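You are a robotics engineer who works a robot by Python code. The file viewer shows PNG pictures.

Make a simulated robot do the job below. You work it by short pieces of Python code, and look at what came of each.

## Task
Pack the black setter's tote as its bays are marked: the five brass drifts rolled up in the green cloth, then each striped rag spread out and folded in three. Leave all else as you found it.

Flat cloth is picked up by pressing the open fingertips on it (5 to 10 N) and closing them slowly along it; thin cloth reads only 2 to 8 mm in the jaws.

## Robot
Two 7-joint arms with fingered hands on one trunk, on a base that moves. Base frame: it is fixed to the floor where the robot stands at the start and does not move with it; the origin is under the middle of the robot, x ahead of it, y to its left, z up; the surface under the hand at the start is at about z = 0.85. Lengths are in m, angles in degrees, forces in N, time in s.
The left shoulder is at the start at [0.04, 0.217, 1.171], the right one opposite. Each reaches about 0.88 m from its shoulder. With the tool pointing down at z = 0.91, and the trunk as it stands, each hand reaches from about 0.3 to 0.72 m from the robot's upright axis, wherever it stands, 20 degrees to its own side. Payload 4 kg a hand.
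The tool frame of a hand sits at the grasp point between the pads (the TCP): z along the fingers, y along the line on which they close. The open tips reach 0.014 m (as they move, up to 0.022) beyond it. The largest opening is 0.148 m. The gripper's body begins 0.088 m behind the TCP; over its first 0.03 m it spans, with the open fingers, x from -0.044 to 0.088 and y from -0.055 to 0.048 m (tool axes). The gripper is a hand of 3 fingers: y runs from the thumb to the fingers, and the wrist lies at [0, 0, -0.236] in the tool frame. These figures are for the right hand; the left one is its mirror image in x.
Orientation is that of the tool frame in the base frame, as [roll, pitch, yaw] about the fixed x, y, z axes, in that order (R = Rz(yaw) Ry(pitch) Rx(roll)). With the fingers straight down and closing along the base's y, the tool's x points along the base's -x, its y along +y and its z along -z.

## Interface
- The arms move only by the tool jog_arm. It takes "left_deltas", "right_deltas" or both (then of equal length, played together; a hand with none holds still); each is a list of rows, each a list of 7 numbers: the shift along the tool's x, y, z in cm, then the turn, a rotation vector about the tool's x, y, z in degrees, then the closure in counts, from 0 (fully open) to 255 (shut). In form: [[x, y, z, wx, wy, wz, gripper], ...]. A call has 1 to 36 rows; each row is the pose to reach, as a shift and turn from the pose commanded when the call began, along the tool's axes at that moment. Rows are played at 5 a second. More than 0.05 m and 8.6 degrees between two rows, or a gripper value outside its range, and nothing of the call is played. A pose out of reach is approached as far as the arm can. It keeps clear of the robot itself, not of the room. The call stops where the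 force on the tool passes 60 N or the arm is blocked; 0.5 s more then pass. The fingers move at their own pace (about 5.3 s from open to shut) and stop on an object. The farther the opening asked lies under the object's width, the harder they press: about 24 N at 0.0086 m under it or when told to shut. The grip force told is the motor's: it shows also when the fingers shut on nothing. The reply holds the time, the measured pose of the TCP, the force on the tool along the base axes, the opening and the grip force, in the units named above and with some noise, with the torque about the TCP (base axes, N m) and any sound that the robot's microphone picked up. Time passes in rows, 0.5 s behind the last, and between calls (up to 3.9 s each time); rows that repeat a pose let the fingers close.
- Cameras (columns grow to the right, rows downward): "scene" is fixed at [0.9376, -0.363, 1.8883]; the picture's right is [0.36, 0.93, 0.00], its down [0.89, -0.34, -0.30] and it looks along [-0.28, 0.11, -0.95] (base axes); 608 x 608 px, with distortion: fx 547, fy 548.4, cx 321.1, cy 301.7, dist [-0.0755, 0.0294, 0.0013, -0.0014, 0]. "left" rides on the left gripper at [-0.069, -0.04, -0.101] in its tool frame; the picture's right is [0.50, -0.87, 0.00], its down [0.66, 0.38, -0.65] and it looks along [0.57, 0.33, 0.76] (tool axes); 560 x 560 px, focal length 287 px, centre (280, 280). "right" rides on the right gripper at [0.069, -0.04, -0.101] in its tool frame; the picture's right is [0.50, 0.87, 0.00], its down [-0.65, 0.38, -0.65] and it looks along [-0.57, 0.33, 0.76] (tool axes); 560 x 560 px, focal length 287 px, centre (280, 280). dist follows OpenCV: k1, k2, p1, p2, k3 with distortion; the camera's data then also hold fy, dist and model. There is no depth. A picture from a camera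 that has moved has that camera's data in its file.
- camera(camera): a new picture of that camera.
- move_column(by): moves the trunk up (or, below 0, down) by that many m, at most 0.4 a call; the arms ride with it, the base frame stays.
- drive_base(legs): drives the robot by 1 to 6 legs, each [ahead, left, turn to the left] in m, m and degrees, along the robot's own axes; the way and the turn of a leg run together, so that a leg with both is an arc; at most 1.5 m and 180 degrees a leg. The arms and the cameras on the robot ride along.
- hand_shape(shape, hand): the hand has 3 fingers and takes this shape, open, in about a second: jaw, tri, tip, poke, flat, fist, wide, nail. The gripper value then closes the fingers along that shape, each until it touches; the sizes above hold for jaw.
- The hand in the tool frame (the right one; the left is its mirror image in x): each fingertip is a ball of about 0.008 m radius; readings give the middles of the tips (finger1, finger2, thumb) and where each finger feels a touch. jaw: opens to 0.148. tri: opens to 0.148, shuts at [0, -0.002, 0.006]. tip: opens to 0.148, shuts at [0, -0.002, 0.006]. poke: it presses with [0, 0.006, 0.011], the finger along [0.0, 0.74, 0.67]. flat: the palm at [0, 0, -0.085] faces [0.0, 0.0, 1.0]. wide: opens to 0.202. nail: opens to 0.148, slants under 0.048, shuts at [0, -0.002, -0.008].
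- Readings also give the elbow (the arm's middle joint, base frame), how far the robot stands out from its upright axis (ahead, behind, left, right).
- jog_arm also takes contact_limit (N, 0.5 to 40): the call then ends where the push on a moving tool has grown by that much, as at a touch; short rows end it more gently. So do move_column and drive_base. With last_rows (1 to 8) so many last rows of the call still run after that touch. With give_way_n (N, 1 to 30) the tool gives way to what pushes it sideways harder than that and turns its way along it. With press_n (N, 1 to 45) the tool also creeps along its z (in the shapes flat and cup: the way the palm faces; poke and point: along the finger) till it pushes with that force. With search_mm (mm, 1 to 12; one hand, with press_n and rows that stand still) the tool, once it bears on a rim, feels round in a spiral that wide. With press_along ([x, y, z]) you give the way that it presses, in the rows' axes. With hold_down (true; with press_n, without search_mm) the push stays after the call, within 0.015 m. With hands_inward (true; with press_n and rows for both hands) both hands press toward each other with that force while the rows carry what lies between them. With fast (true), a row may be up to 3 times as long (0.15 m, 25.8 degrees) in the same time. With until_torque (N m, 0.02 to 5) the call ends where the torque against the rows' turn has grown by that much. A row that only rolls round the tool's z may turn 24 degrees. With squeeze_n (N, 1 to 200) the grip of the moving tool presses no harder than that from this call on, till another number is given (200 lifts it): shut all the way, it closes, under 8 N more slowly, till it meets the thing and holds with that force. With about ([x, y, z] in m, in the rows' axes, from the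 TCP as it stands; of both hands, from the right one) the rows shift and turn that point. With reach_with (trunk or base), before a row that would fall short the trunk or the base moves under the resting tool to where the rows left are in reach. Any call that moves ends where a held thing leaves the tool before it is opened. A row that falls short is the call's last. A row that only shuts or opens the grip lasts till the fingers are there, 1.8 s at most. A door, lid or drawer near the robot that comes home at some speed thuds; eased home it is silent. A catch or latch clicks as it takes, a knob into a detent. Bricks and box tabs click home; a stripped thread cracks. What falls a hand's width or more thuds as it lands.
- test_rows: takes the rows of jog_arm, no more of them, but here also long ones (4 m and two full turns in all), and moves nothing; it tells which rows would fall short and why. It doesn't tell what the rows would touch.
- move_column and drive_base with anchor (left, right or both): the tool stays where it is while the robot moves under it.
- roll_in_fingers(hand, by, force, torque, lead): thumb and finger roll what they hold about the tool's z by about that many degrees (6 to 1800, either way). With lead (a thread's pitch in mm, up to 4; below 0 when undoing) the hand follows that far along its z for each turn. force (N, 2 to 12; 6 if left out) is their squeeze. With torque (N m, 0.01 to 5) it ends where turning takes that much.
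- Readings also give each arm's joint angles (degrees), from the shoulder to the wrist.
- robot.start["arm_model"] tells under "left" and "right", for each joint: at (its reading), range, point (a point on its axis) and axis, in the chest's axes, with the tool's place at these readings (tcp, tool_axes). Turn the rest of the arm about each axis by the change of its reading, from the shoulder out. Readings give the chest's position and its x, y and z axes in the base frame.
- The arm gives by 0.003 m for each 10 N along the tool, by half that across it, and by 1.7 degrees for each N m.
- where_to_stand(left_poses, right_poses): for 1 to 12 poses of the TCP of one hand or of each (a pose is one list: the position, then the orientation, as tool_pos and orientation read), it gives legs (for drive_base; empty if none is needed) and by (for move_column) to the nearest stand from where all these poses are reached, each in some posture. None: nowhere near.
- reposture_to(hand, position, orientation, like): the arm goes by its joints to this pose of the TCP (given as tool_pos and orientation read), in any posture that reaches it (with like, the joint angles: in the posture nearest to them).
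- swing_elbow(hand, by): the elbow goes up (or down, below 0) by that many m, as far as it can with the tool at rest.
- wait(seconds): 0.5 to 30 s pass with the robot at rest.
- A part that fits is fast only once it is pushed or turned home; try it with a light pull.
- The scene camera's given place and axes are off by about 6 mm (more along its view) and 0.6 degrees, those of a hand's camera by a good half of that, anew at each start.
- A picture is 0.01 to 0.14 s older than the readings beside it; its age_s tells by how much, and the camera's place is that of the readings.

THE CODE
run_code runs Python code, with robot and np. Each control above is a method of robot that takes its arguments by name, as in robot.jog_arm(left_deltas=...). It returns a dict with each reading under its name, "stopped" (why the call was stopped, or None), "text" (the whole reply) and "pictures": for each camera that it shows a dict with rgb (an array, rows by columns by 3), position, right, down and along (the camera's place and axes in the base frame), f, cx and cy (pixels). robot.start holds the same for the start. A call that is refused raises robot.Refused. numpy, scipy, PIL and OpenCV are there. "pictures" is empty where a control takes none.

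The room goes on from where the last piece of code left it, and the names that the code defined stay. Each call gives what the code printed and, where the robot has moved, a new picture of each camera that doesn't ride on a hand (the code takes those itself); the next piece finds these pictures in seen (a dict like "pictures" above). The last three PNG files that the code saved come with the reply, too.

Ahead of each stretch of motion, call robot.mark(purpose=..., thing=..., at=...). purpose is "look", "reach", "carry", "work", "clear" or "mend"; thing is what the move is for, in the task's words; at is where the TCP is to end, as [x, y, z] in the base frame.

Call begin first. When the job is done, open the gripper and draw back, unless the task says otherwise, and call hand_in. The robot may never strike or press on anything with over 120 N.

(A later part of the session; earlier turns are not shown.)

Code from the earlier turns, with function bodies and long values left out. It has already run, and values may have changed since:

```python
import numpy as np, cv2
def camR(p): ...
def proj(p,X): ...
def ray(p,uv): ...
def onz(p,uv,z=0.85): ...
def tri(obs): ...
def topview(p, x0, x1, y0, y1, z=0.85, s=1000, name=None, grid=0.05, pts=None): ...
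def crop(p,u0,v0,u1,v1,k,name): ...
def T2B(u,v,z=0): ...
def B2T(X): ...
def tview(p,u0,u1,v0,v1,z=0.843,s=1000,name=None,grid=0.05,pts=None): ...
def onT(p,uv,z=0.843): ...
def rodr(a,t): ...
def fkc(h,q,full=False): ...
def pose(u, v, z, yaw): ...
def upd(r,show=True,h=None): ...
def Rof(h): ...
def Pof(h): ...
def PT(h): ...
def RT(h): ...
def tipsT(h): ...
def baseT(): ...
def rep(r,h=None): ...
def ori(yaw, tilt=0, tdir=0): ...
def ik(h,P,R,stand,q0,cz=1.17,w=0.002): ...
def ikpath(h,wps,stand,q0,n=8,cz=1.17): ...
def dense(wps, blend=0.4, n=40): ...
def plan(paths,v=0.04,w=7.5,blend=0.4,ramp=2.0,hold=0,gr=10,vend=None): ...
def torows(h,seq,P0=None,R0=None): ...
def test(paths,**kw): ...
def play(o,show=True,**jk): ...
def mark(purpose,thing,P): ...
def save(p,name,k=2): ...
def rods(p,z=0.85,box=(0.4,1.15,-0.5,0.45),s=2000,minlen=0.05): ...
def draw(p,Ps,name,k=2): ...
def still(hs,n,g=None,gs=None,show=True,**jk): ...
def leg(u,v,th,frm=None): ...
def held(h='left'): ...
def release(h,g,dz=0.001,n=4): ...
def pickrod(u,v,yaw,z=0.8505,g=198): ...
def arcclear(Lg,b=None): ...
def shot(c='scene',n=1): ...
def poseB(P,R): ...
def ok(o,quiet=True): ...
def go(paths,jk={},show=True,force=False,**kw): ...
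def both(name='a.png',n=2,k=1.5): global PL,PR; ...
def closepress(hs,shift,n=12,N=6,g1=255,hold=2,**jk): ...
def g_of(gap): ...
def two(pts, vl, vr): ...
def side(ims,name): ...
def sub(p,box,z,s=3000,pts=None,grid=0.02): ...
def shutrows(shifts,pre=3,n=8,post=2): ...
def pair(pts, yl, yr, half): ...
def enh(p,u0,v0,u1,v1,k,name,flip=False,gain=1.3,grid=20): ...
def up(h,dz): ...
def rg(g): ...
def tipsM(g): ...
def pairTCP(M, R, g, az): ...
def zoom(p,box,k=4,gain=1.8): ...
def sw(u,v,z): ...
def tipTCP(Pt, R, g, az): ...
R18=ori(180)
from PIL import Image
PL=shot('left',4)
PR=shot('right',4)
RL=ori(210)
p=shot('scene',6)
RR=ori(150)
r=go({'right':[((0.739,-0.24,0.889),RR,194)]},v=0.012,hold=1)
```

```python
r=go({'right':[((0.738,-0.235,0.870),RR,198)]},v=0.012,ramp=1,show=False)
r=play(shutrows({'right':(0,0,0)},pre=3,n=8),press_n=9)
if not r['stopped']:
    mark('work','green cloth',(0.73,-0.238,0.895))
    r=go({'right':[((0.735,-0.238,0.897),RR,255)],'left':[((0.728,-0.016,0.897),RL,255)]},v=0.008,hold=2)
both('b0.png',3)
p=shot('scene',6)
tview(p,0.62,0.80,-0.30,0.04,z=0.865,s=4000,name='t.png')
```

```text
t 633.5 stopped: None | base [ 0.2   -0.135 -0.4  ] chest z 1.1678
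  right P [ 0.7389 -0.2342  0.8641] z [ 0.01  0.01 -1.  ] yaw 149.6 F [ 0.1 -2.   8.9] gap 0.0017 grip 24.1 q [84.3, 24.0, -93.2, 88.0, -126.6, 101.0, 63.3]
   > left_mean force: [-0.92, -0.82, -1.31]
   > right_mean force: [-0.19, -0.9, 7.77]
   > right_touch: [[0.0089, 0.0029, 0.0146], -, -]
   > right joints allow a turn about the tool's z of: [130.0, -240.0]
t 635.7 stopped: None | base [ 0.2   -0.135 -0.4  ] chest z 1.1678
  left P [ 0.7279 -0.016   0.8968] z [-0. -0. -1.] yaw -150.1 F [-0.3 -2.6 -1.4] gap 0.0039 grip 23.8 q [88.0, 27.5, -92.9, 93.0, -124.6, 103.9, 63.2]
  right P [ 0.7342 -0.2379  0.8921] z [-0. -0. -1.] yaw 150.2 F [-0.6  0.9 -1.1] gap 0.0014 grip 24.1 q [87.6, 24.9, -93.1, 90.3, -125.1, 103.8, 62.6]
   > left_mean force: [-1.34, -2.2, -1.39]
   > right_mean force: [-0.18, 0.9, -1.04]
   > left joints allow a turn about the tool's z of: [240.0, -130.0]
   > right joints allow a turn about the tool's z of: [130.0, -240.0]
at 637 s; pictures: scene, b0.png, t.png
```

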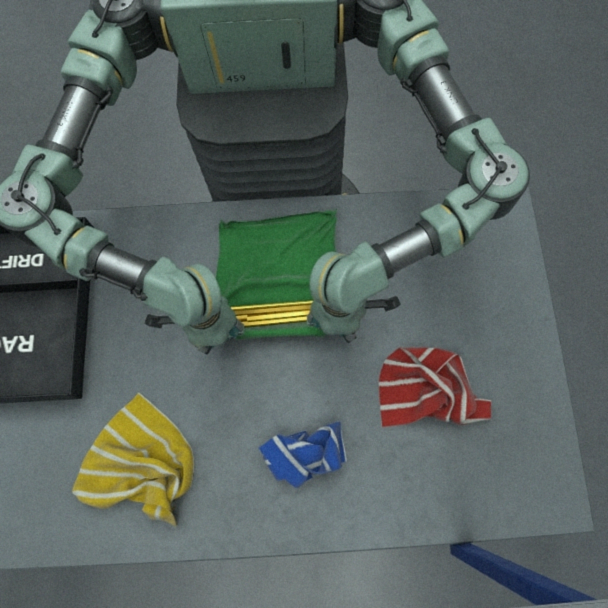

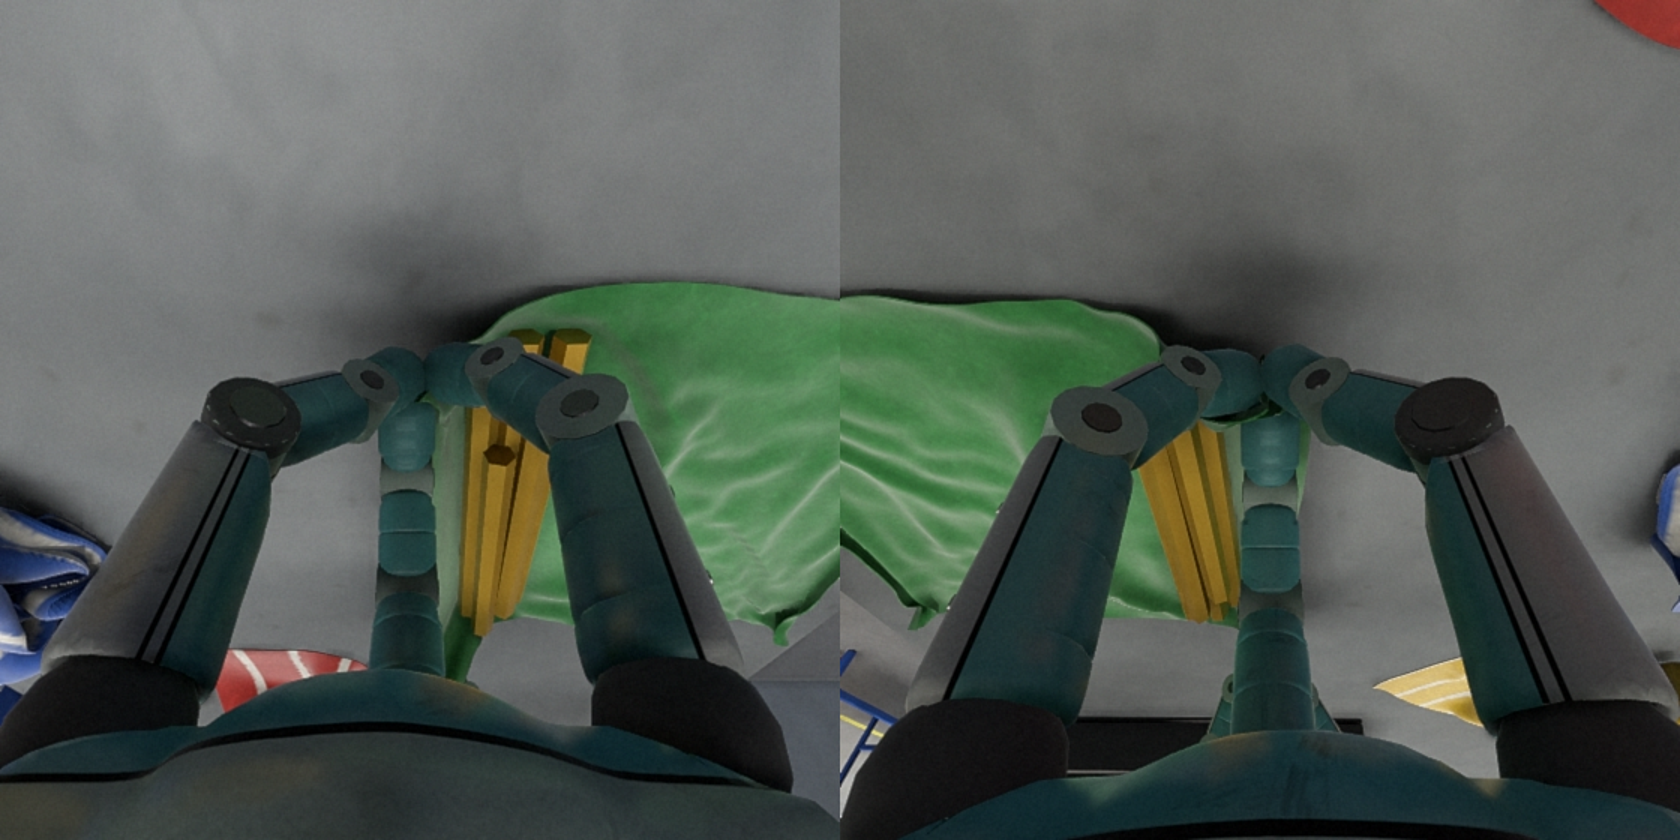

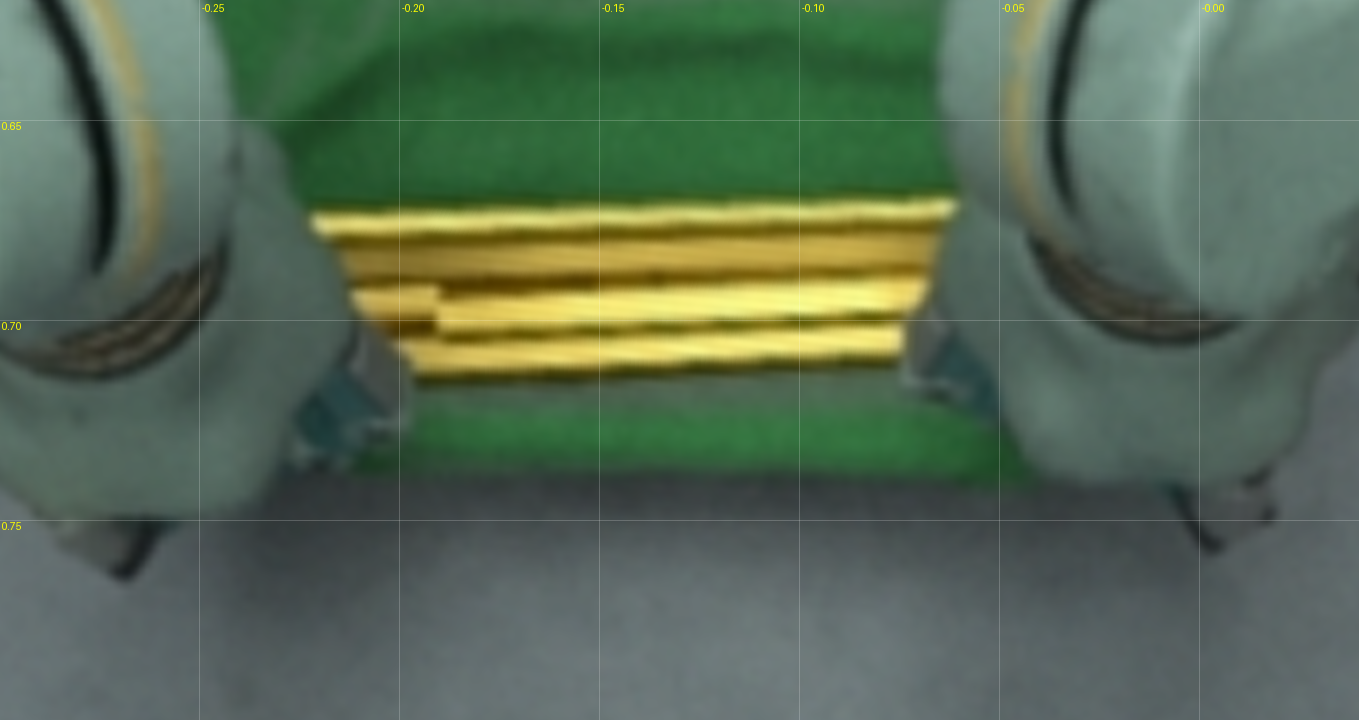

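```python
mark('work','drifts in the green cloth',(0.68,-0.017,0.895))
r=go({'right':[((0.715,-0.237,0.902),RR,255),((0.695,-0.237,0.902),RR,255),((0.683,-0.237,0.895),RR,255)],
      'left':[((0.712,-0.017,0.902),RL,255),((0.692,-0.017,0.902),RL,255),((0.68,-0.017,0.895),RL,255)]},v=0.007,hold=2)
both('b0.png',3)
p=shot('scene',6)
tview(p,0.62,0.80,-0.30,0.04,z=0.87,s=4000,name='t.png')
```

```text
t 640.1 stopped: None | base [ 0.2   -0.135 -0.4  ] chest z 1.1678
  left P [ 0.6804 -0.0167  0.8953] z [ 0.  0. -1.] yaw -149.7 F [ 0.8 -0.9  0.4] gap 0.0039 grip 23.8 q [87.2, 30.5, -92.5, 105.4, -127.1, 105.2, 72.4]
  right P [ 0.6836 -0.2369  0.8959] z [ 0.    0.01 -1.  ] yaw 150.1 F [0.4 1.1 0. ] gap 0.0012 grip 23.9 q [87.0, 28.7, -92.1, 103.6, -126.8, 105.1, 71.6]
   > left_mean force: [0.39, -1.09, 0.37]
   > right_mean force: [0.77, 0.88, 0.15]
   > left joints allow a turn about the tool's z of: [250.0, -120.0]
   > right joints allow a turn about the tool's z of: [120.0, -250.0]
at 645 s; pictures: scene, b0.png, t.png
```

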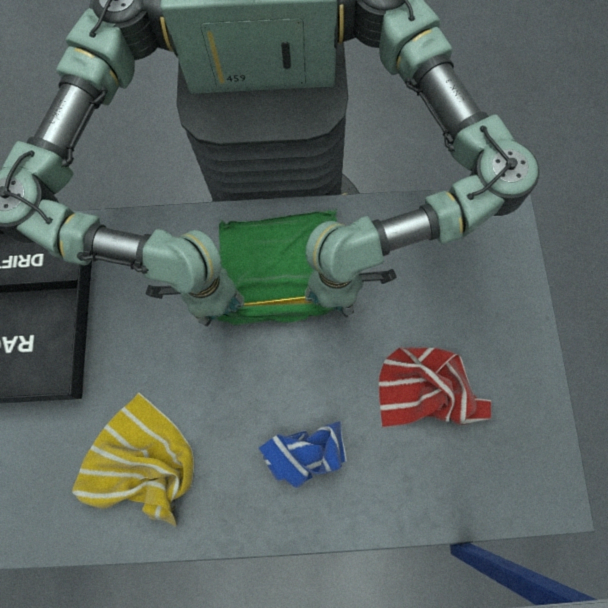

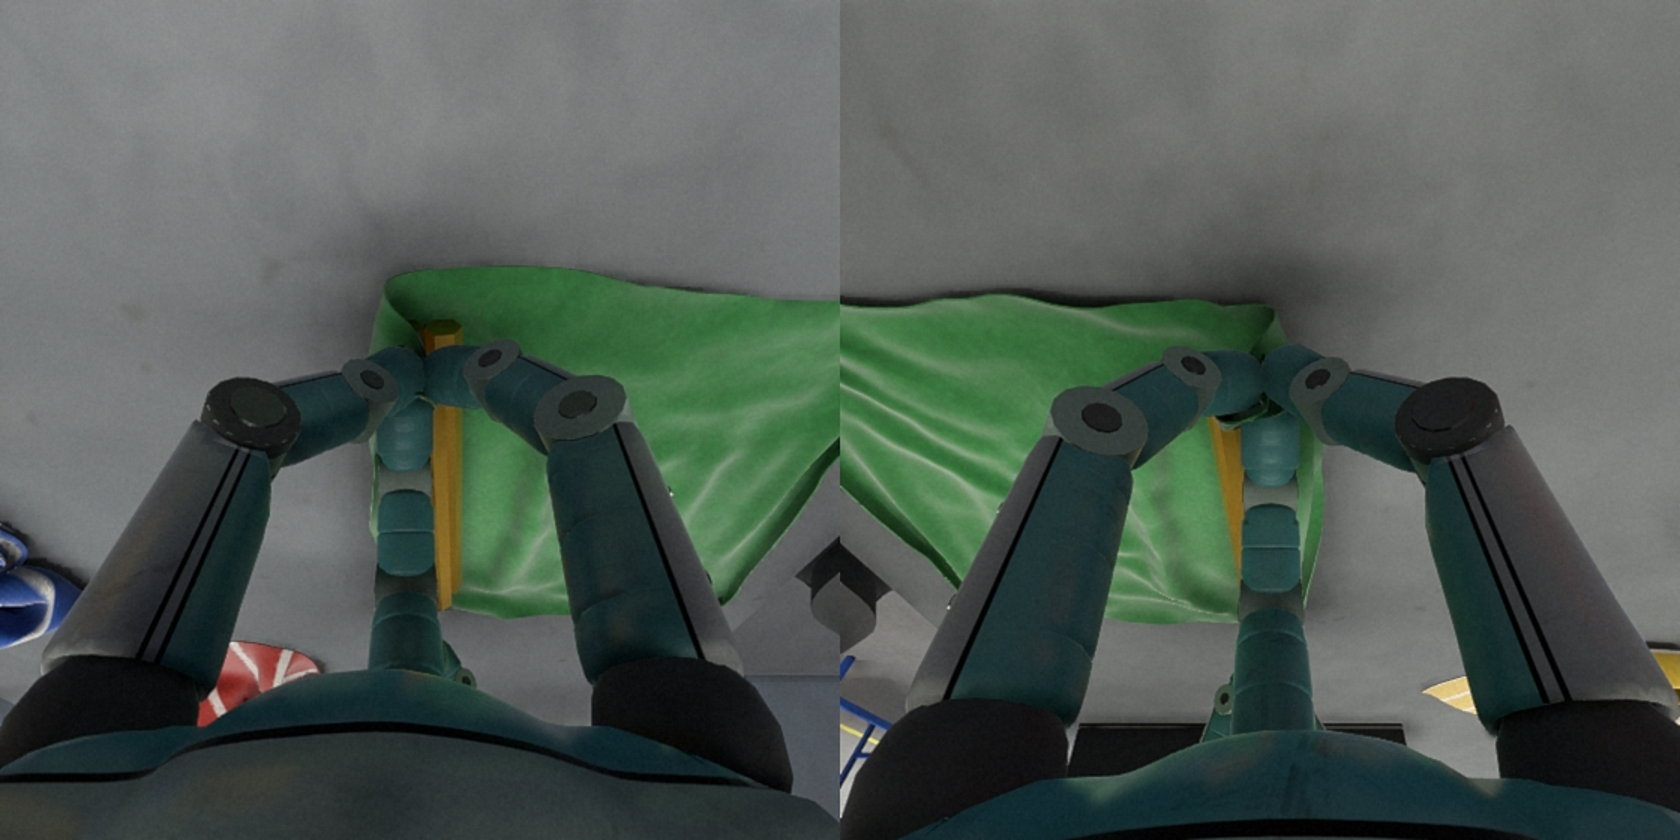

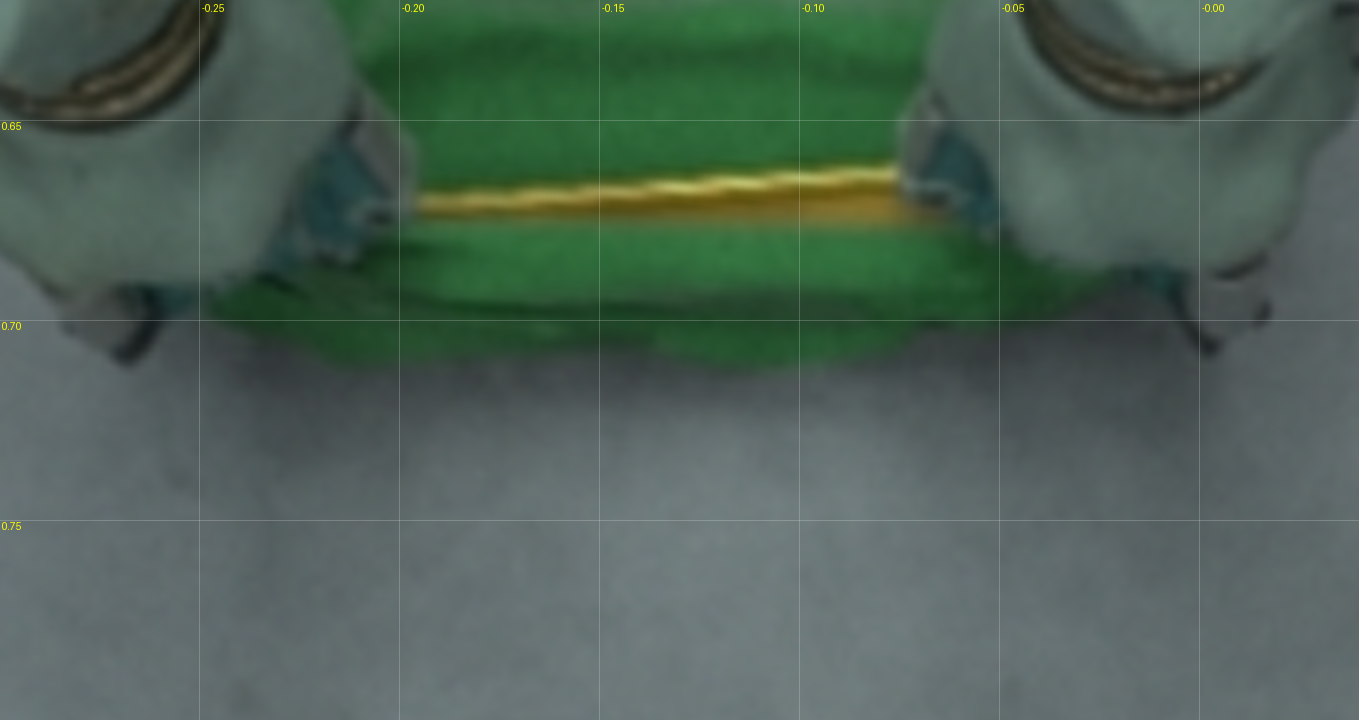

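```python
r=go({'right':[((0.668,-0.238,0.892),RR,255),((0.660,-0.239,0.884),RR,255)],
      'left':[((0.664,-0.017,0.891),RL,255),((0.655,-0.017,0.883),RL,255)]},v=0.006,hold=2)
both('b0.png',3)
p=shot('scene',6)
tview(p,0.60,0.76,-0.30,0.04,z=0.87,s=4000,name='t.png')
```

```text
t 647.1 stopped: None | base [ 0.2   -0.135 -0.4  ] chest z 1.1678
  left P [ 0.6549 -0.0176  0.8832] z [-0.  0. -1.] yaw -150.1 F [ 0.8 -1.5  2. ] gap 0.0039 grip 24.1 q [85.4, 31.5, -92.7, 110.7, -128.7, 104.9, 76.5]
  right P [ 0.6595 -0.2388  0.8843] z [ 0. -0. -1.] yaw 150.0 F [0.8 1.4 1.3] gap 0.0012 grip 23.9 q [85.5, 29.8, -92.5, 108.9, -128.7, 105.1, 76.0]
   > left_mean force: [0.37, -2.02, 1.9]
   > right_mean force: [1.23, 1.02, 1.11]
   > left joints allow a turn about the tool's z of: [260.0, -120.0]
   > right joints allow a turn about the tool's z of: [120.0, -260.0]
at 647 s; pictures: scene, b0.png, t.png
```

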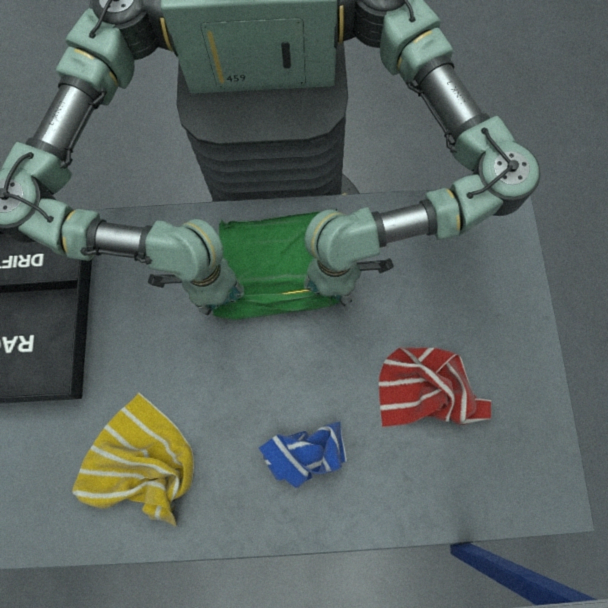

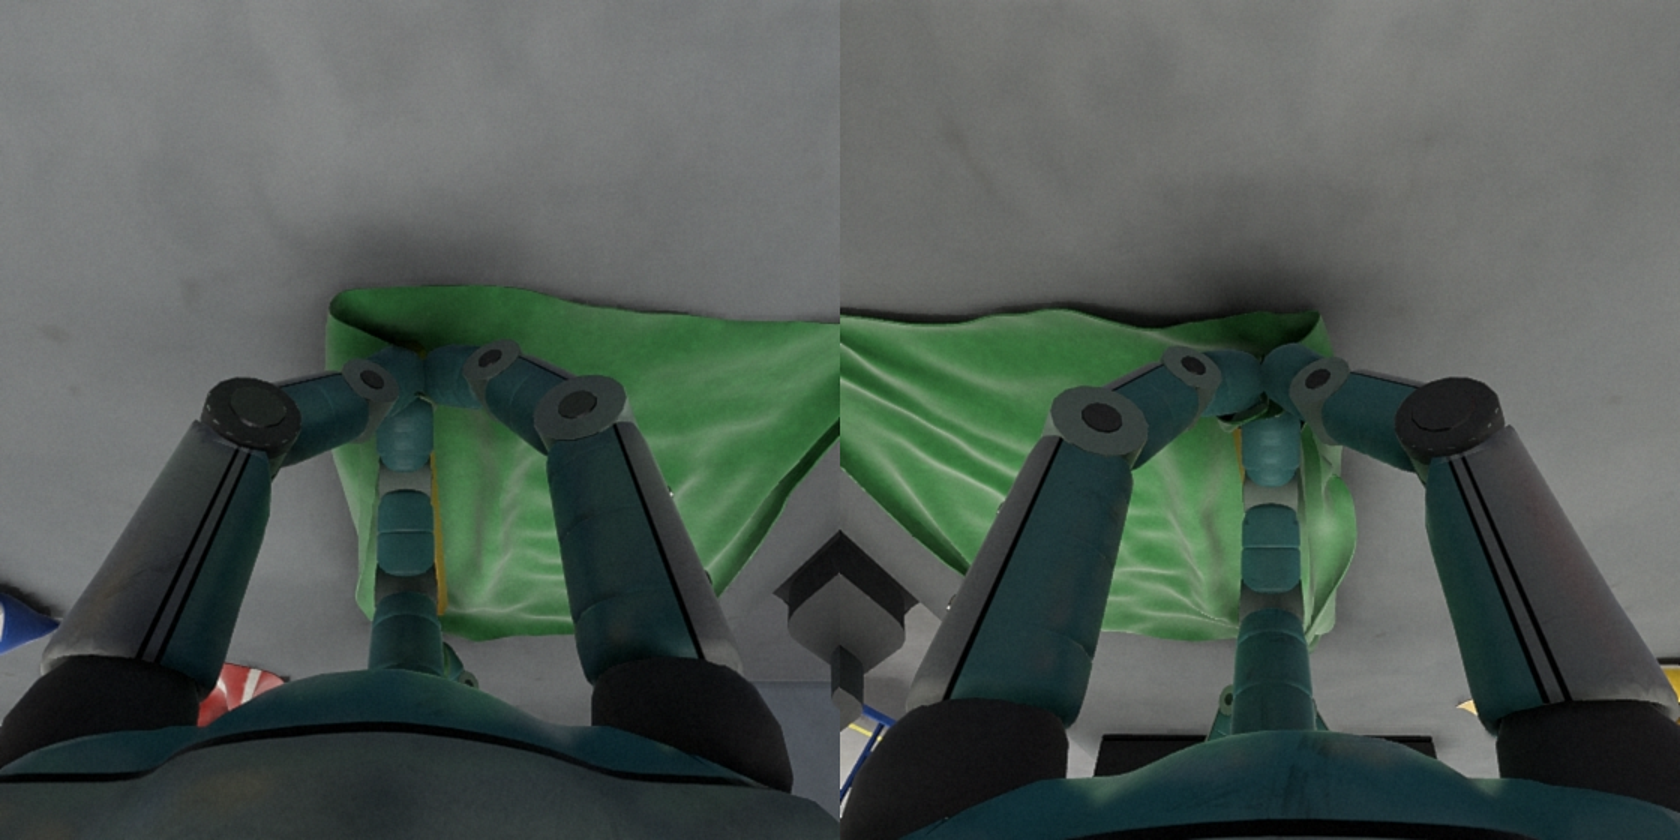

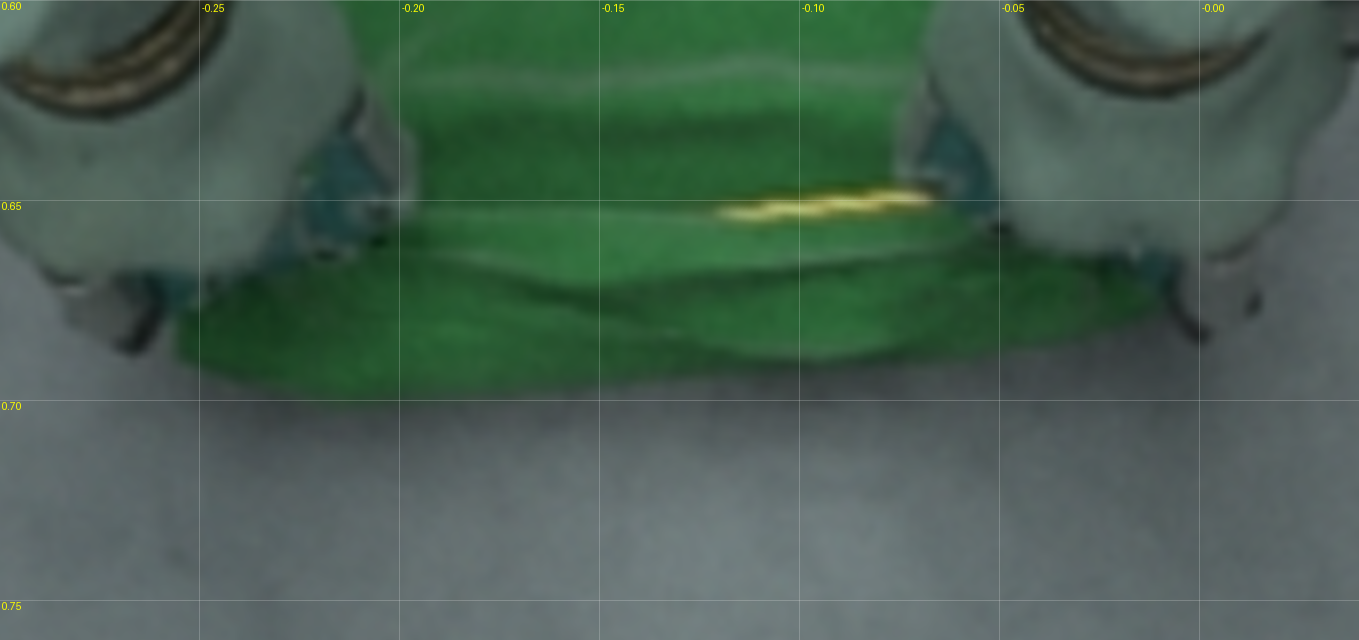

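```python
mark('clear','green cloth',(0.62,0.01,0.92))
r=go({'right':[((0.654,-0.244,0.887),RR,208),((0.640,-0.258,0.895),RR,200),((0.61,-0.275,0.925),ori(165),194)],
      'left':[((0.649,-0.012,0.886),RL,208),((0.635,0.002,0.895),RL,200),((0.605,0.02,0.925),ori(195),194)]},v=0.012,gr=12,hold=2)
both('b0.png',3)
p=shot('scene',8)
tview(p,0.44,0.74,-0.32,0.06,z=0.86,s=4000,name='t.png')
```

```text
t 650.2 stopped: None | base [ 0.2   -0.135 -0.4  ] chest z 1.1678
  left P [0.6044 0.021  0.925 ] z [ 0.  0. -1.] yaw -164.8 F [-0.1  0.2  0.2] gap 0.0345 grip 0.1 q [91.1, 39.8, -92.5, 124.5, -124.6, 106.7, 66.3]
  right P [ 0.6105 -0.275   0.9247] z [-0. -0. -1.] yaw 164.9 F [-0.  -0.6  0. ] gap 0.0341 grip 0.2 q [91.0, 37.6, -92.4, 122.3, -124.4, 106.8, 65.6]
   > left_mean force: [0.22, 0.11, 0.27]
   > right_mean force: [-0.23, -0.55, 0.21]
   > left joints allow a turn about the tool's z of: [250.0, -140.0]
   > right joints allow a turn about the tool's z of: [140.0, -250.0]
at 650 s; pictures: scene, b0.png, t.png
```

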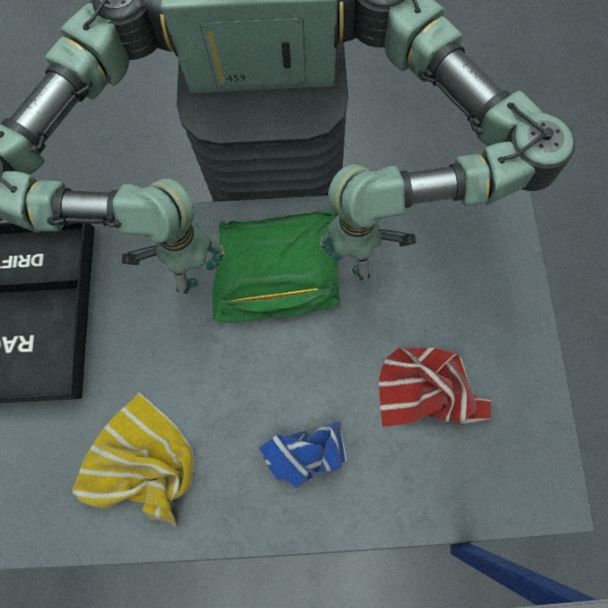

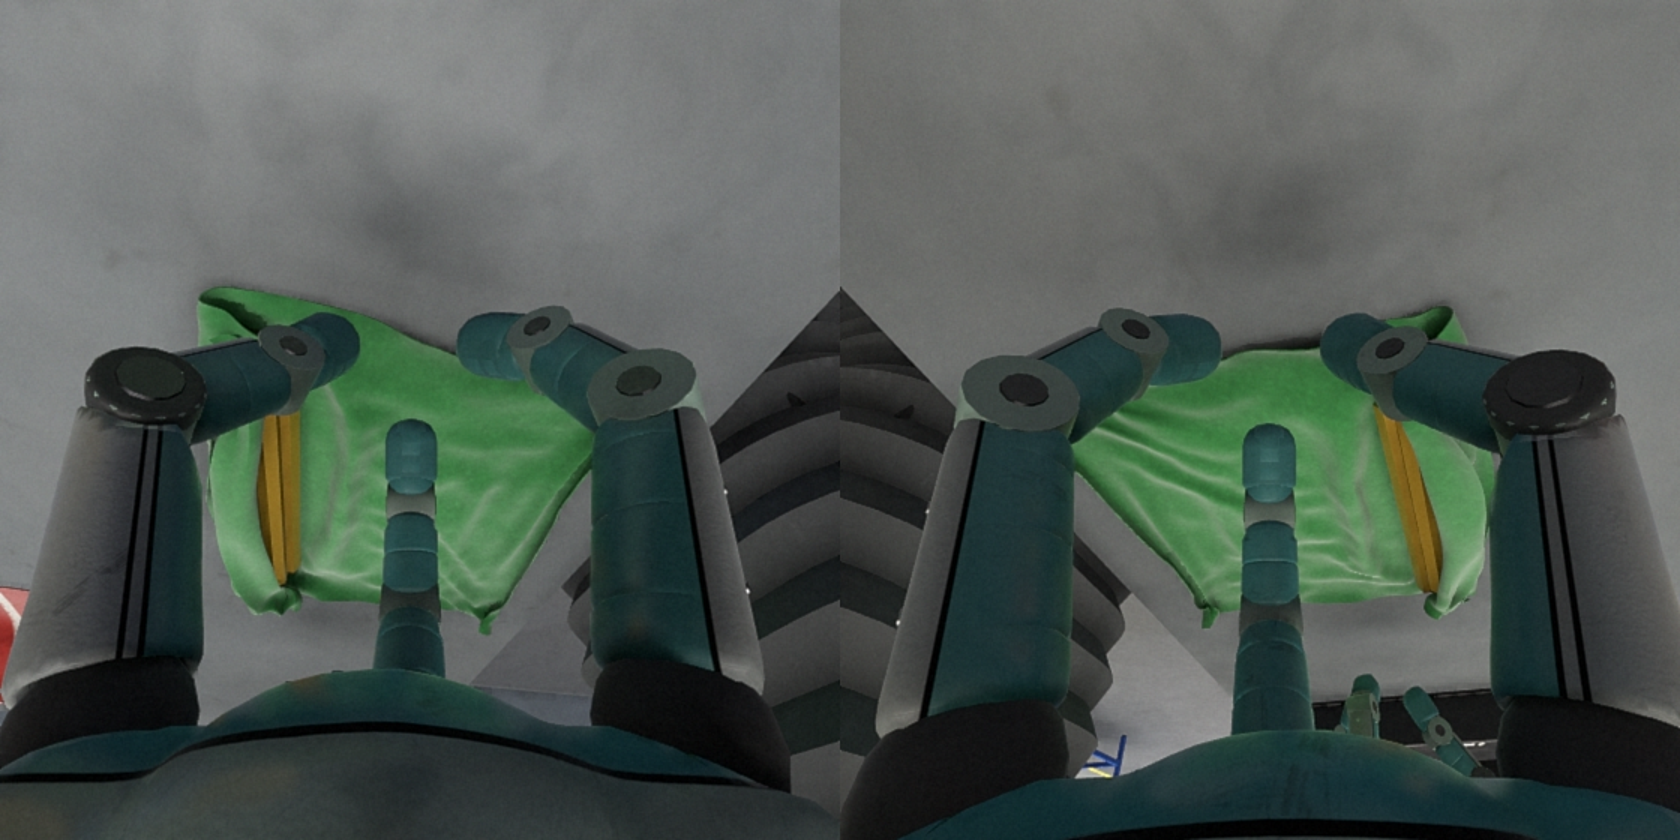

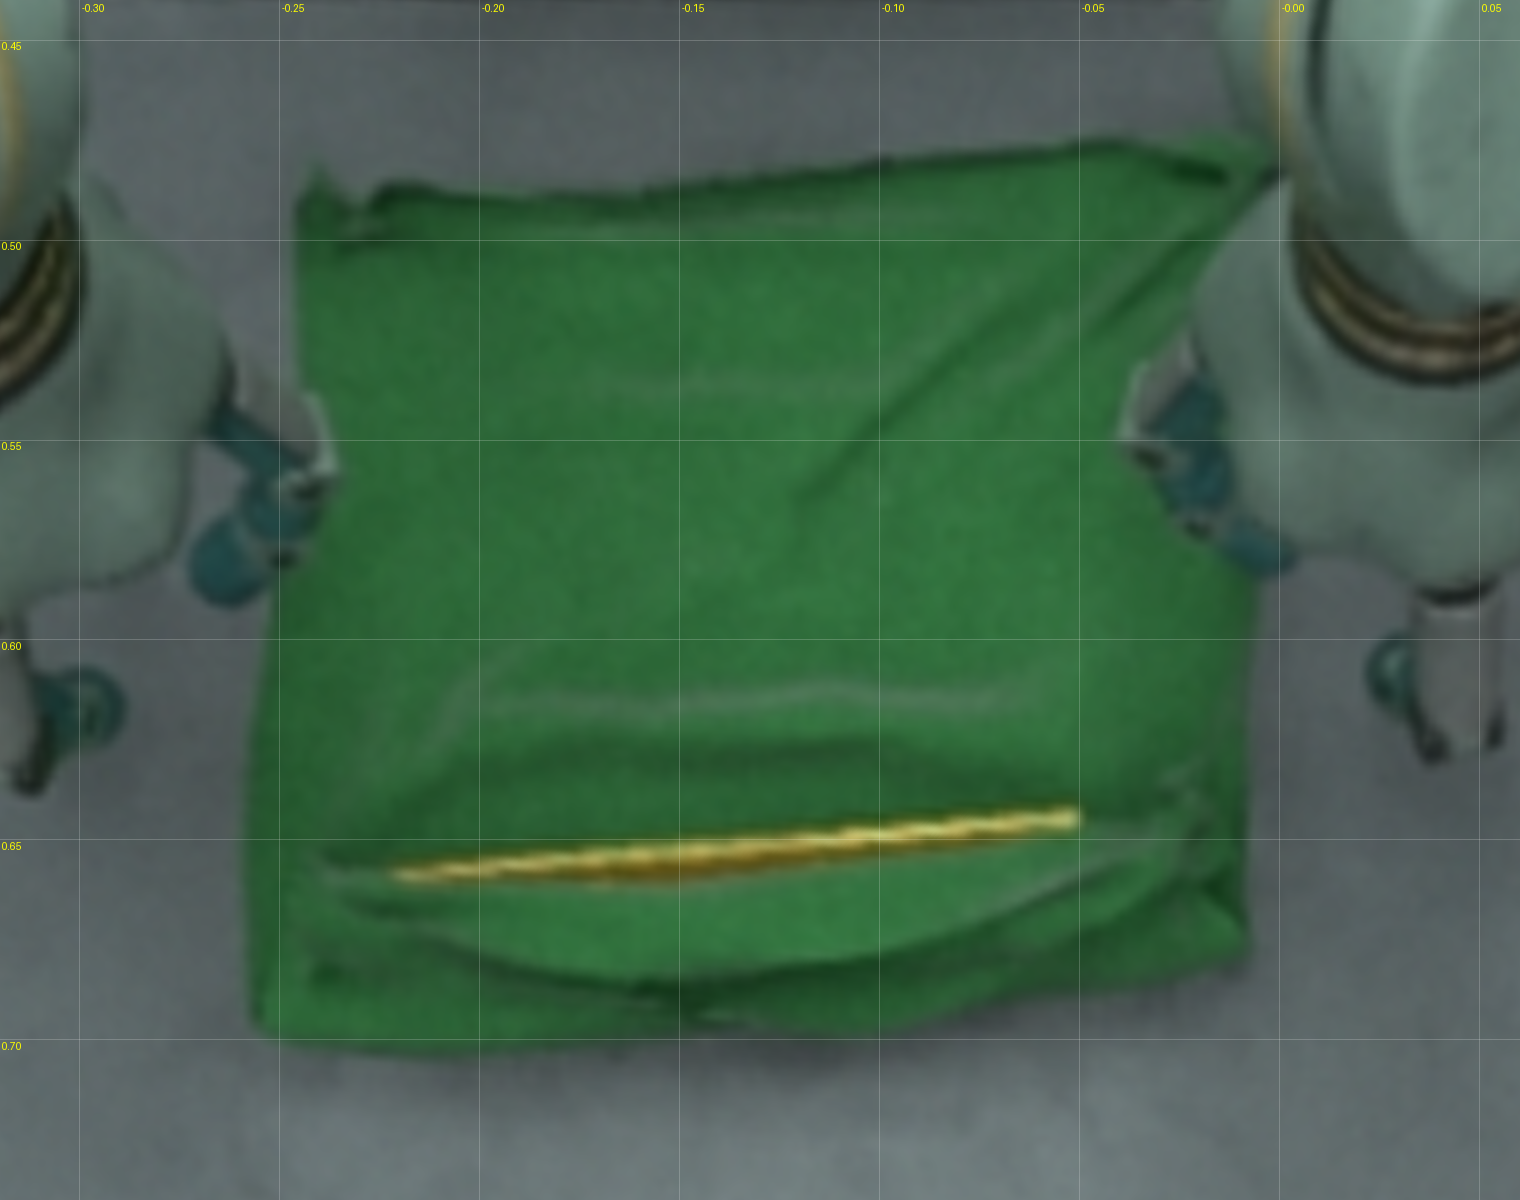

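```python
Image.fromarray(np.concatenate([zoom(PR,(120,180,240,420),6,1.7),zoom(PL,(340,190,460,430),6,1.7)],1)).save('z2.png')
p=shot('scene',16)
a=zoom(p,(205,270,350,335),11,2.2)
Image.fromarray(a).save('z.png')
```

```text
at 650 s; pictures: z2.png, z.png
```

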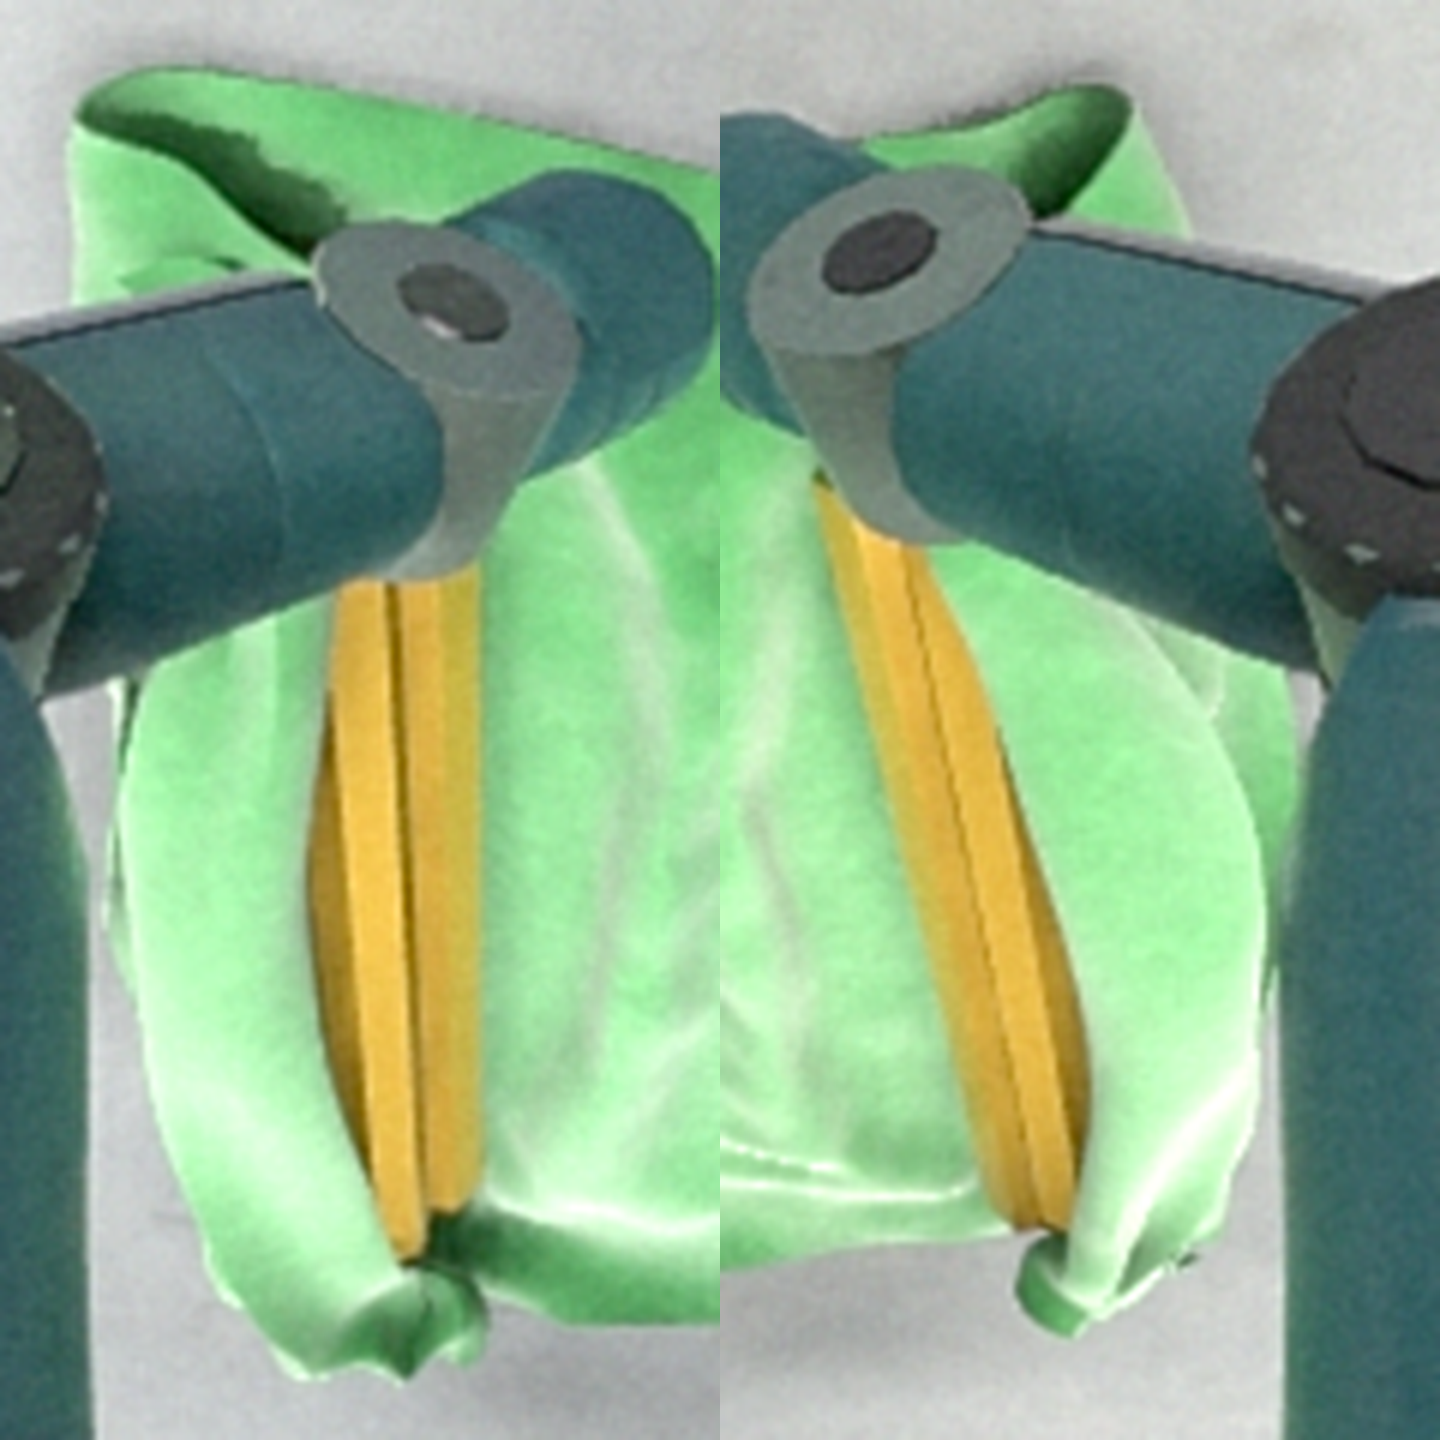

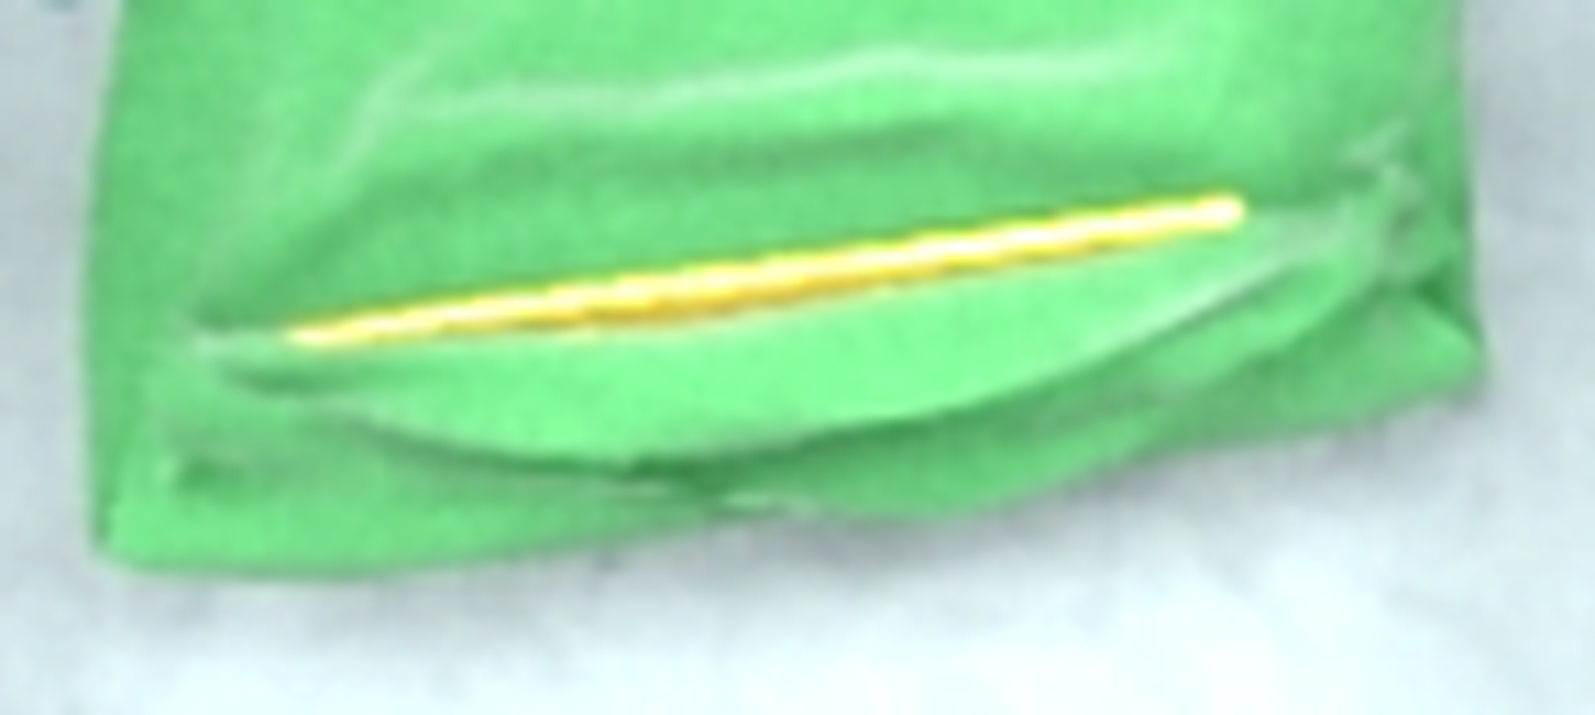

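```python
def farpair(u,v,z,tilt,g,yaw=245,td=5):
    R=ori(yaw,tilt,td);r_=rg(g);n=np.array([np.cos(np.radians(td)),np.sin(np.radians(td)),0]);t=np.radians(-tilt)
    off=0.5*r_*(n*np.cos(t)+np.array([0,0,-np.sin(t)]))+0.006*(-n*np.sin(t)+np.array([0,0,-np.cos(t)]))
    return (np.array([u,v,z])-off,R,g)
print(rg(125),farpair(0.712,-0.137,0.866,-25,125)[0])
mark('reach','green cloth',tuple(farpair(0.712,-0.137,0.866,-25,125)[0]))
r=go({'left':[((0.68,-0.08,0.95),ori(235,-18,5),135),farpair(0.718,-0.137,0.90,-25,125),farpair(0.714,-0.137,0.868,-25,125)],
      'right':[((0.56,-0.32,0.94),R18,194),((0.51,-0.33,0.93),R18,194),((0.505,-0.33,0.93),R18,194)]},v=0.025,hold=1)
print(tipsT('left'))
both('b0.png',3)
```

```text
0.045725490196078425 [ 0.69388422 -0.13858492  0.88110006]
13 rows; right hand would fall short: row 10, 11, 12, 13 (row 10: joint 4 at its end (1 is at the shoulder); short by 0.003 m and 0.0 degrees; the last pose is in reach with the trunk moved by -0.1 m; with reach_with the robot looks for a place from which the rows are in reach)
Traceback (most recent call last):
  File "code156", line 7, in <module>
    r=go({'left':[((0.68,-0.08,0.95),ori(235,-18,5),135),farpair(0.718,-0.137,0.90,-25,125),farpair(0.714,-0.137,0.868,-25,125)],
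  File "code37", line 9, in go
    if not ok(o) and not force: raise RuntimeError('out of reach')
                                ^^^^^^^^^^^^^^^^^^^^^^^^^^^^^^^^^^
RuntimeError: out of reach
at 650 s; pictures: scene
```

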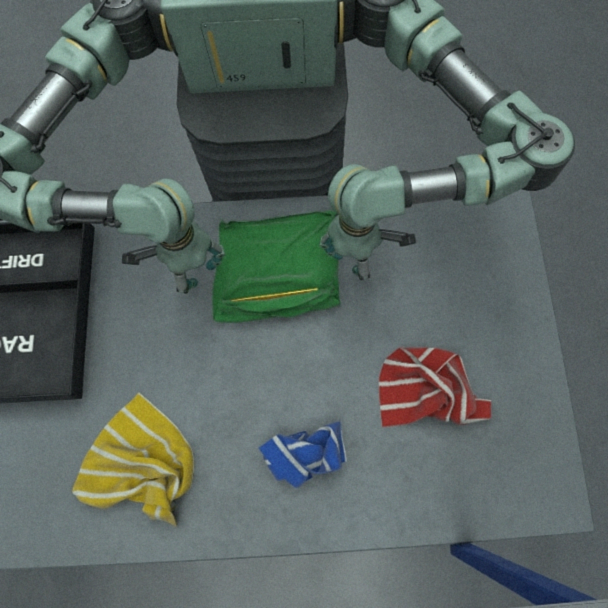

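```python
Rw=ori(170,-8,0)
r=go({'left':[((0.68,-0.08,0.95),ori(235,-18,5),135),farpair(0.718,-0.137,0.90,-25,125),farpair(0.714,-0.137,0.868,-25,125)],
      'right':[((0.57,-0.315,0.93),Rw,194),((0.545,-0.325,0.93),Rw,194),((0.54,-0.325,0.93),Rw,194)]},v=0.025,hold=1)
print(tipsT('left'))
both('b0.png',3)
```

```text
t 654.3 stopped: None | base [ 0.2   -0.135 -0.4  ] chest z 1.1678
  left P [ 0.696  -0.1393  0.8824] z [-0.42 -0.04 -0.91] yaw -112.8 F [-0.   0.1  1. ] gap 0.0744 grip 0.0 q [84.2, 4.2, -93.1, 58.9, -111.9, 118.9, 79.9]
  right P [ 0.5391 -0.3251  0.9302] z [-0.14  0.01 -0.99] yaw 169.8 F [ 0.2 -0.7  0.5] gap 0.0341 grip 0.0 q [91.0, 47.6, -91.8, 132.2, -117.2, 108.5, 59.5]
   > left joints allow a turn about the tool's z of: [250.0, -100.0]
   > right joints allow a turn about the tool's z of: [150.0, -240.0]
[[ 0.65287555 -0.14231693  0.89576693]
 [ 0.71762453 -0.17593624  0.86760754]
 [ 0.71086574 -0.09828696  0.86665013]]
at 654 s; pictures: scene, b0.png
```

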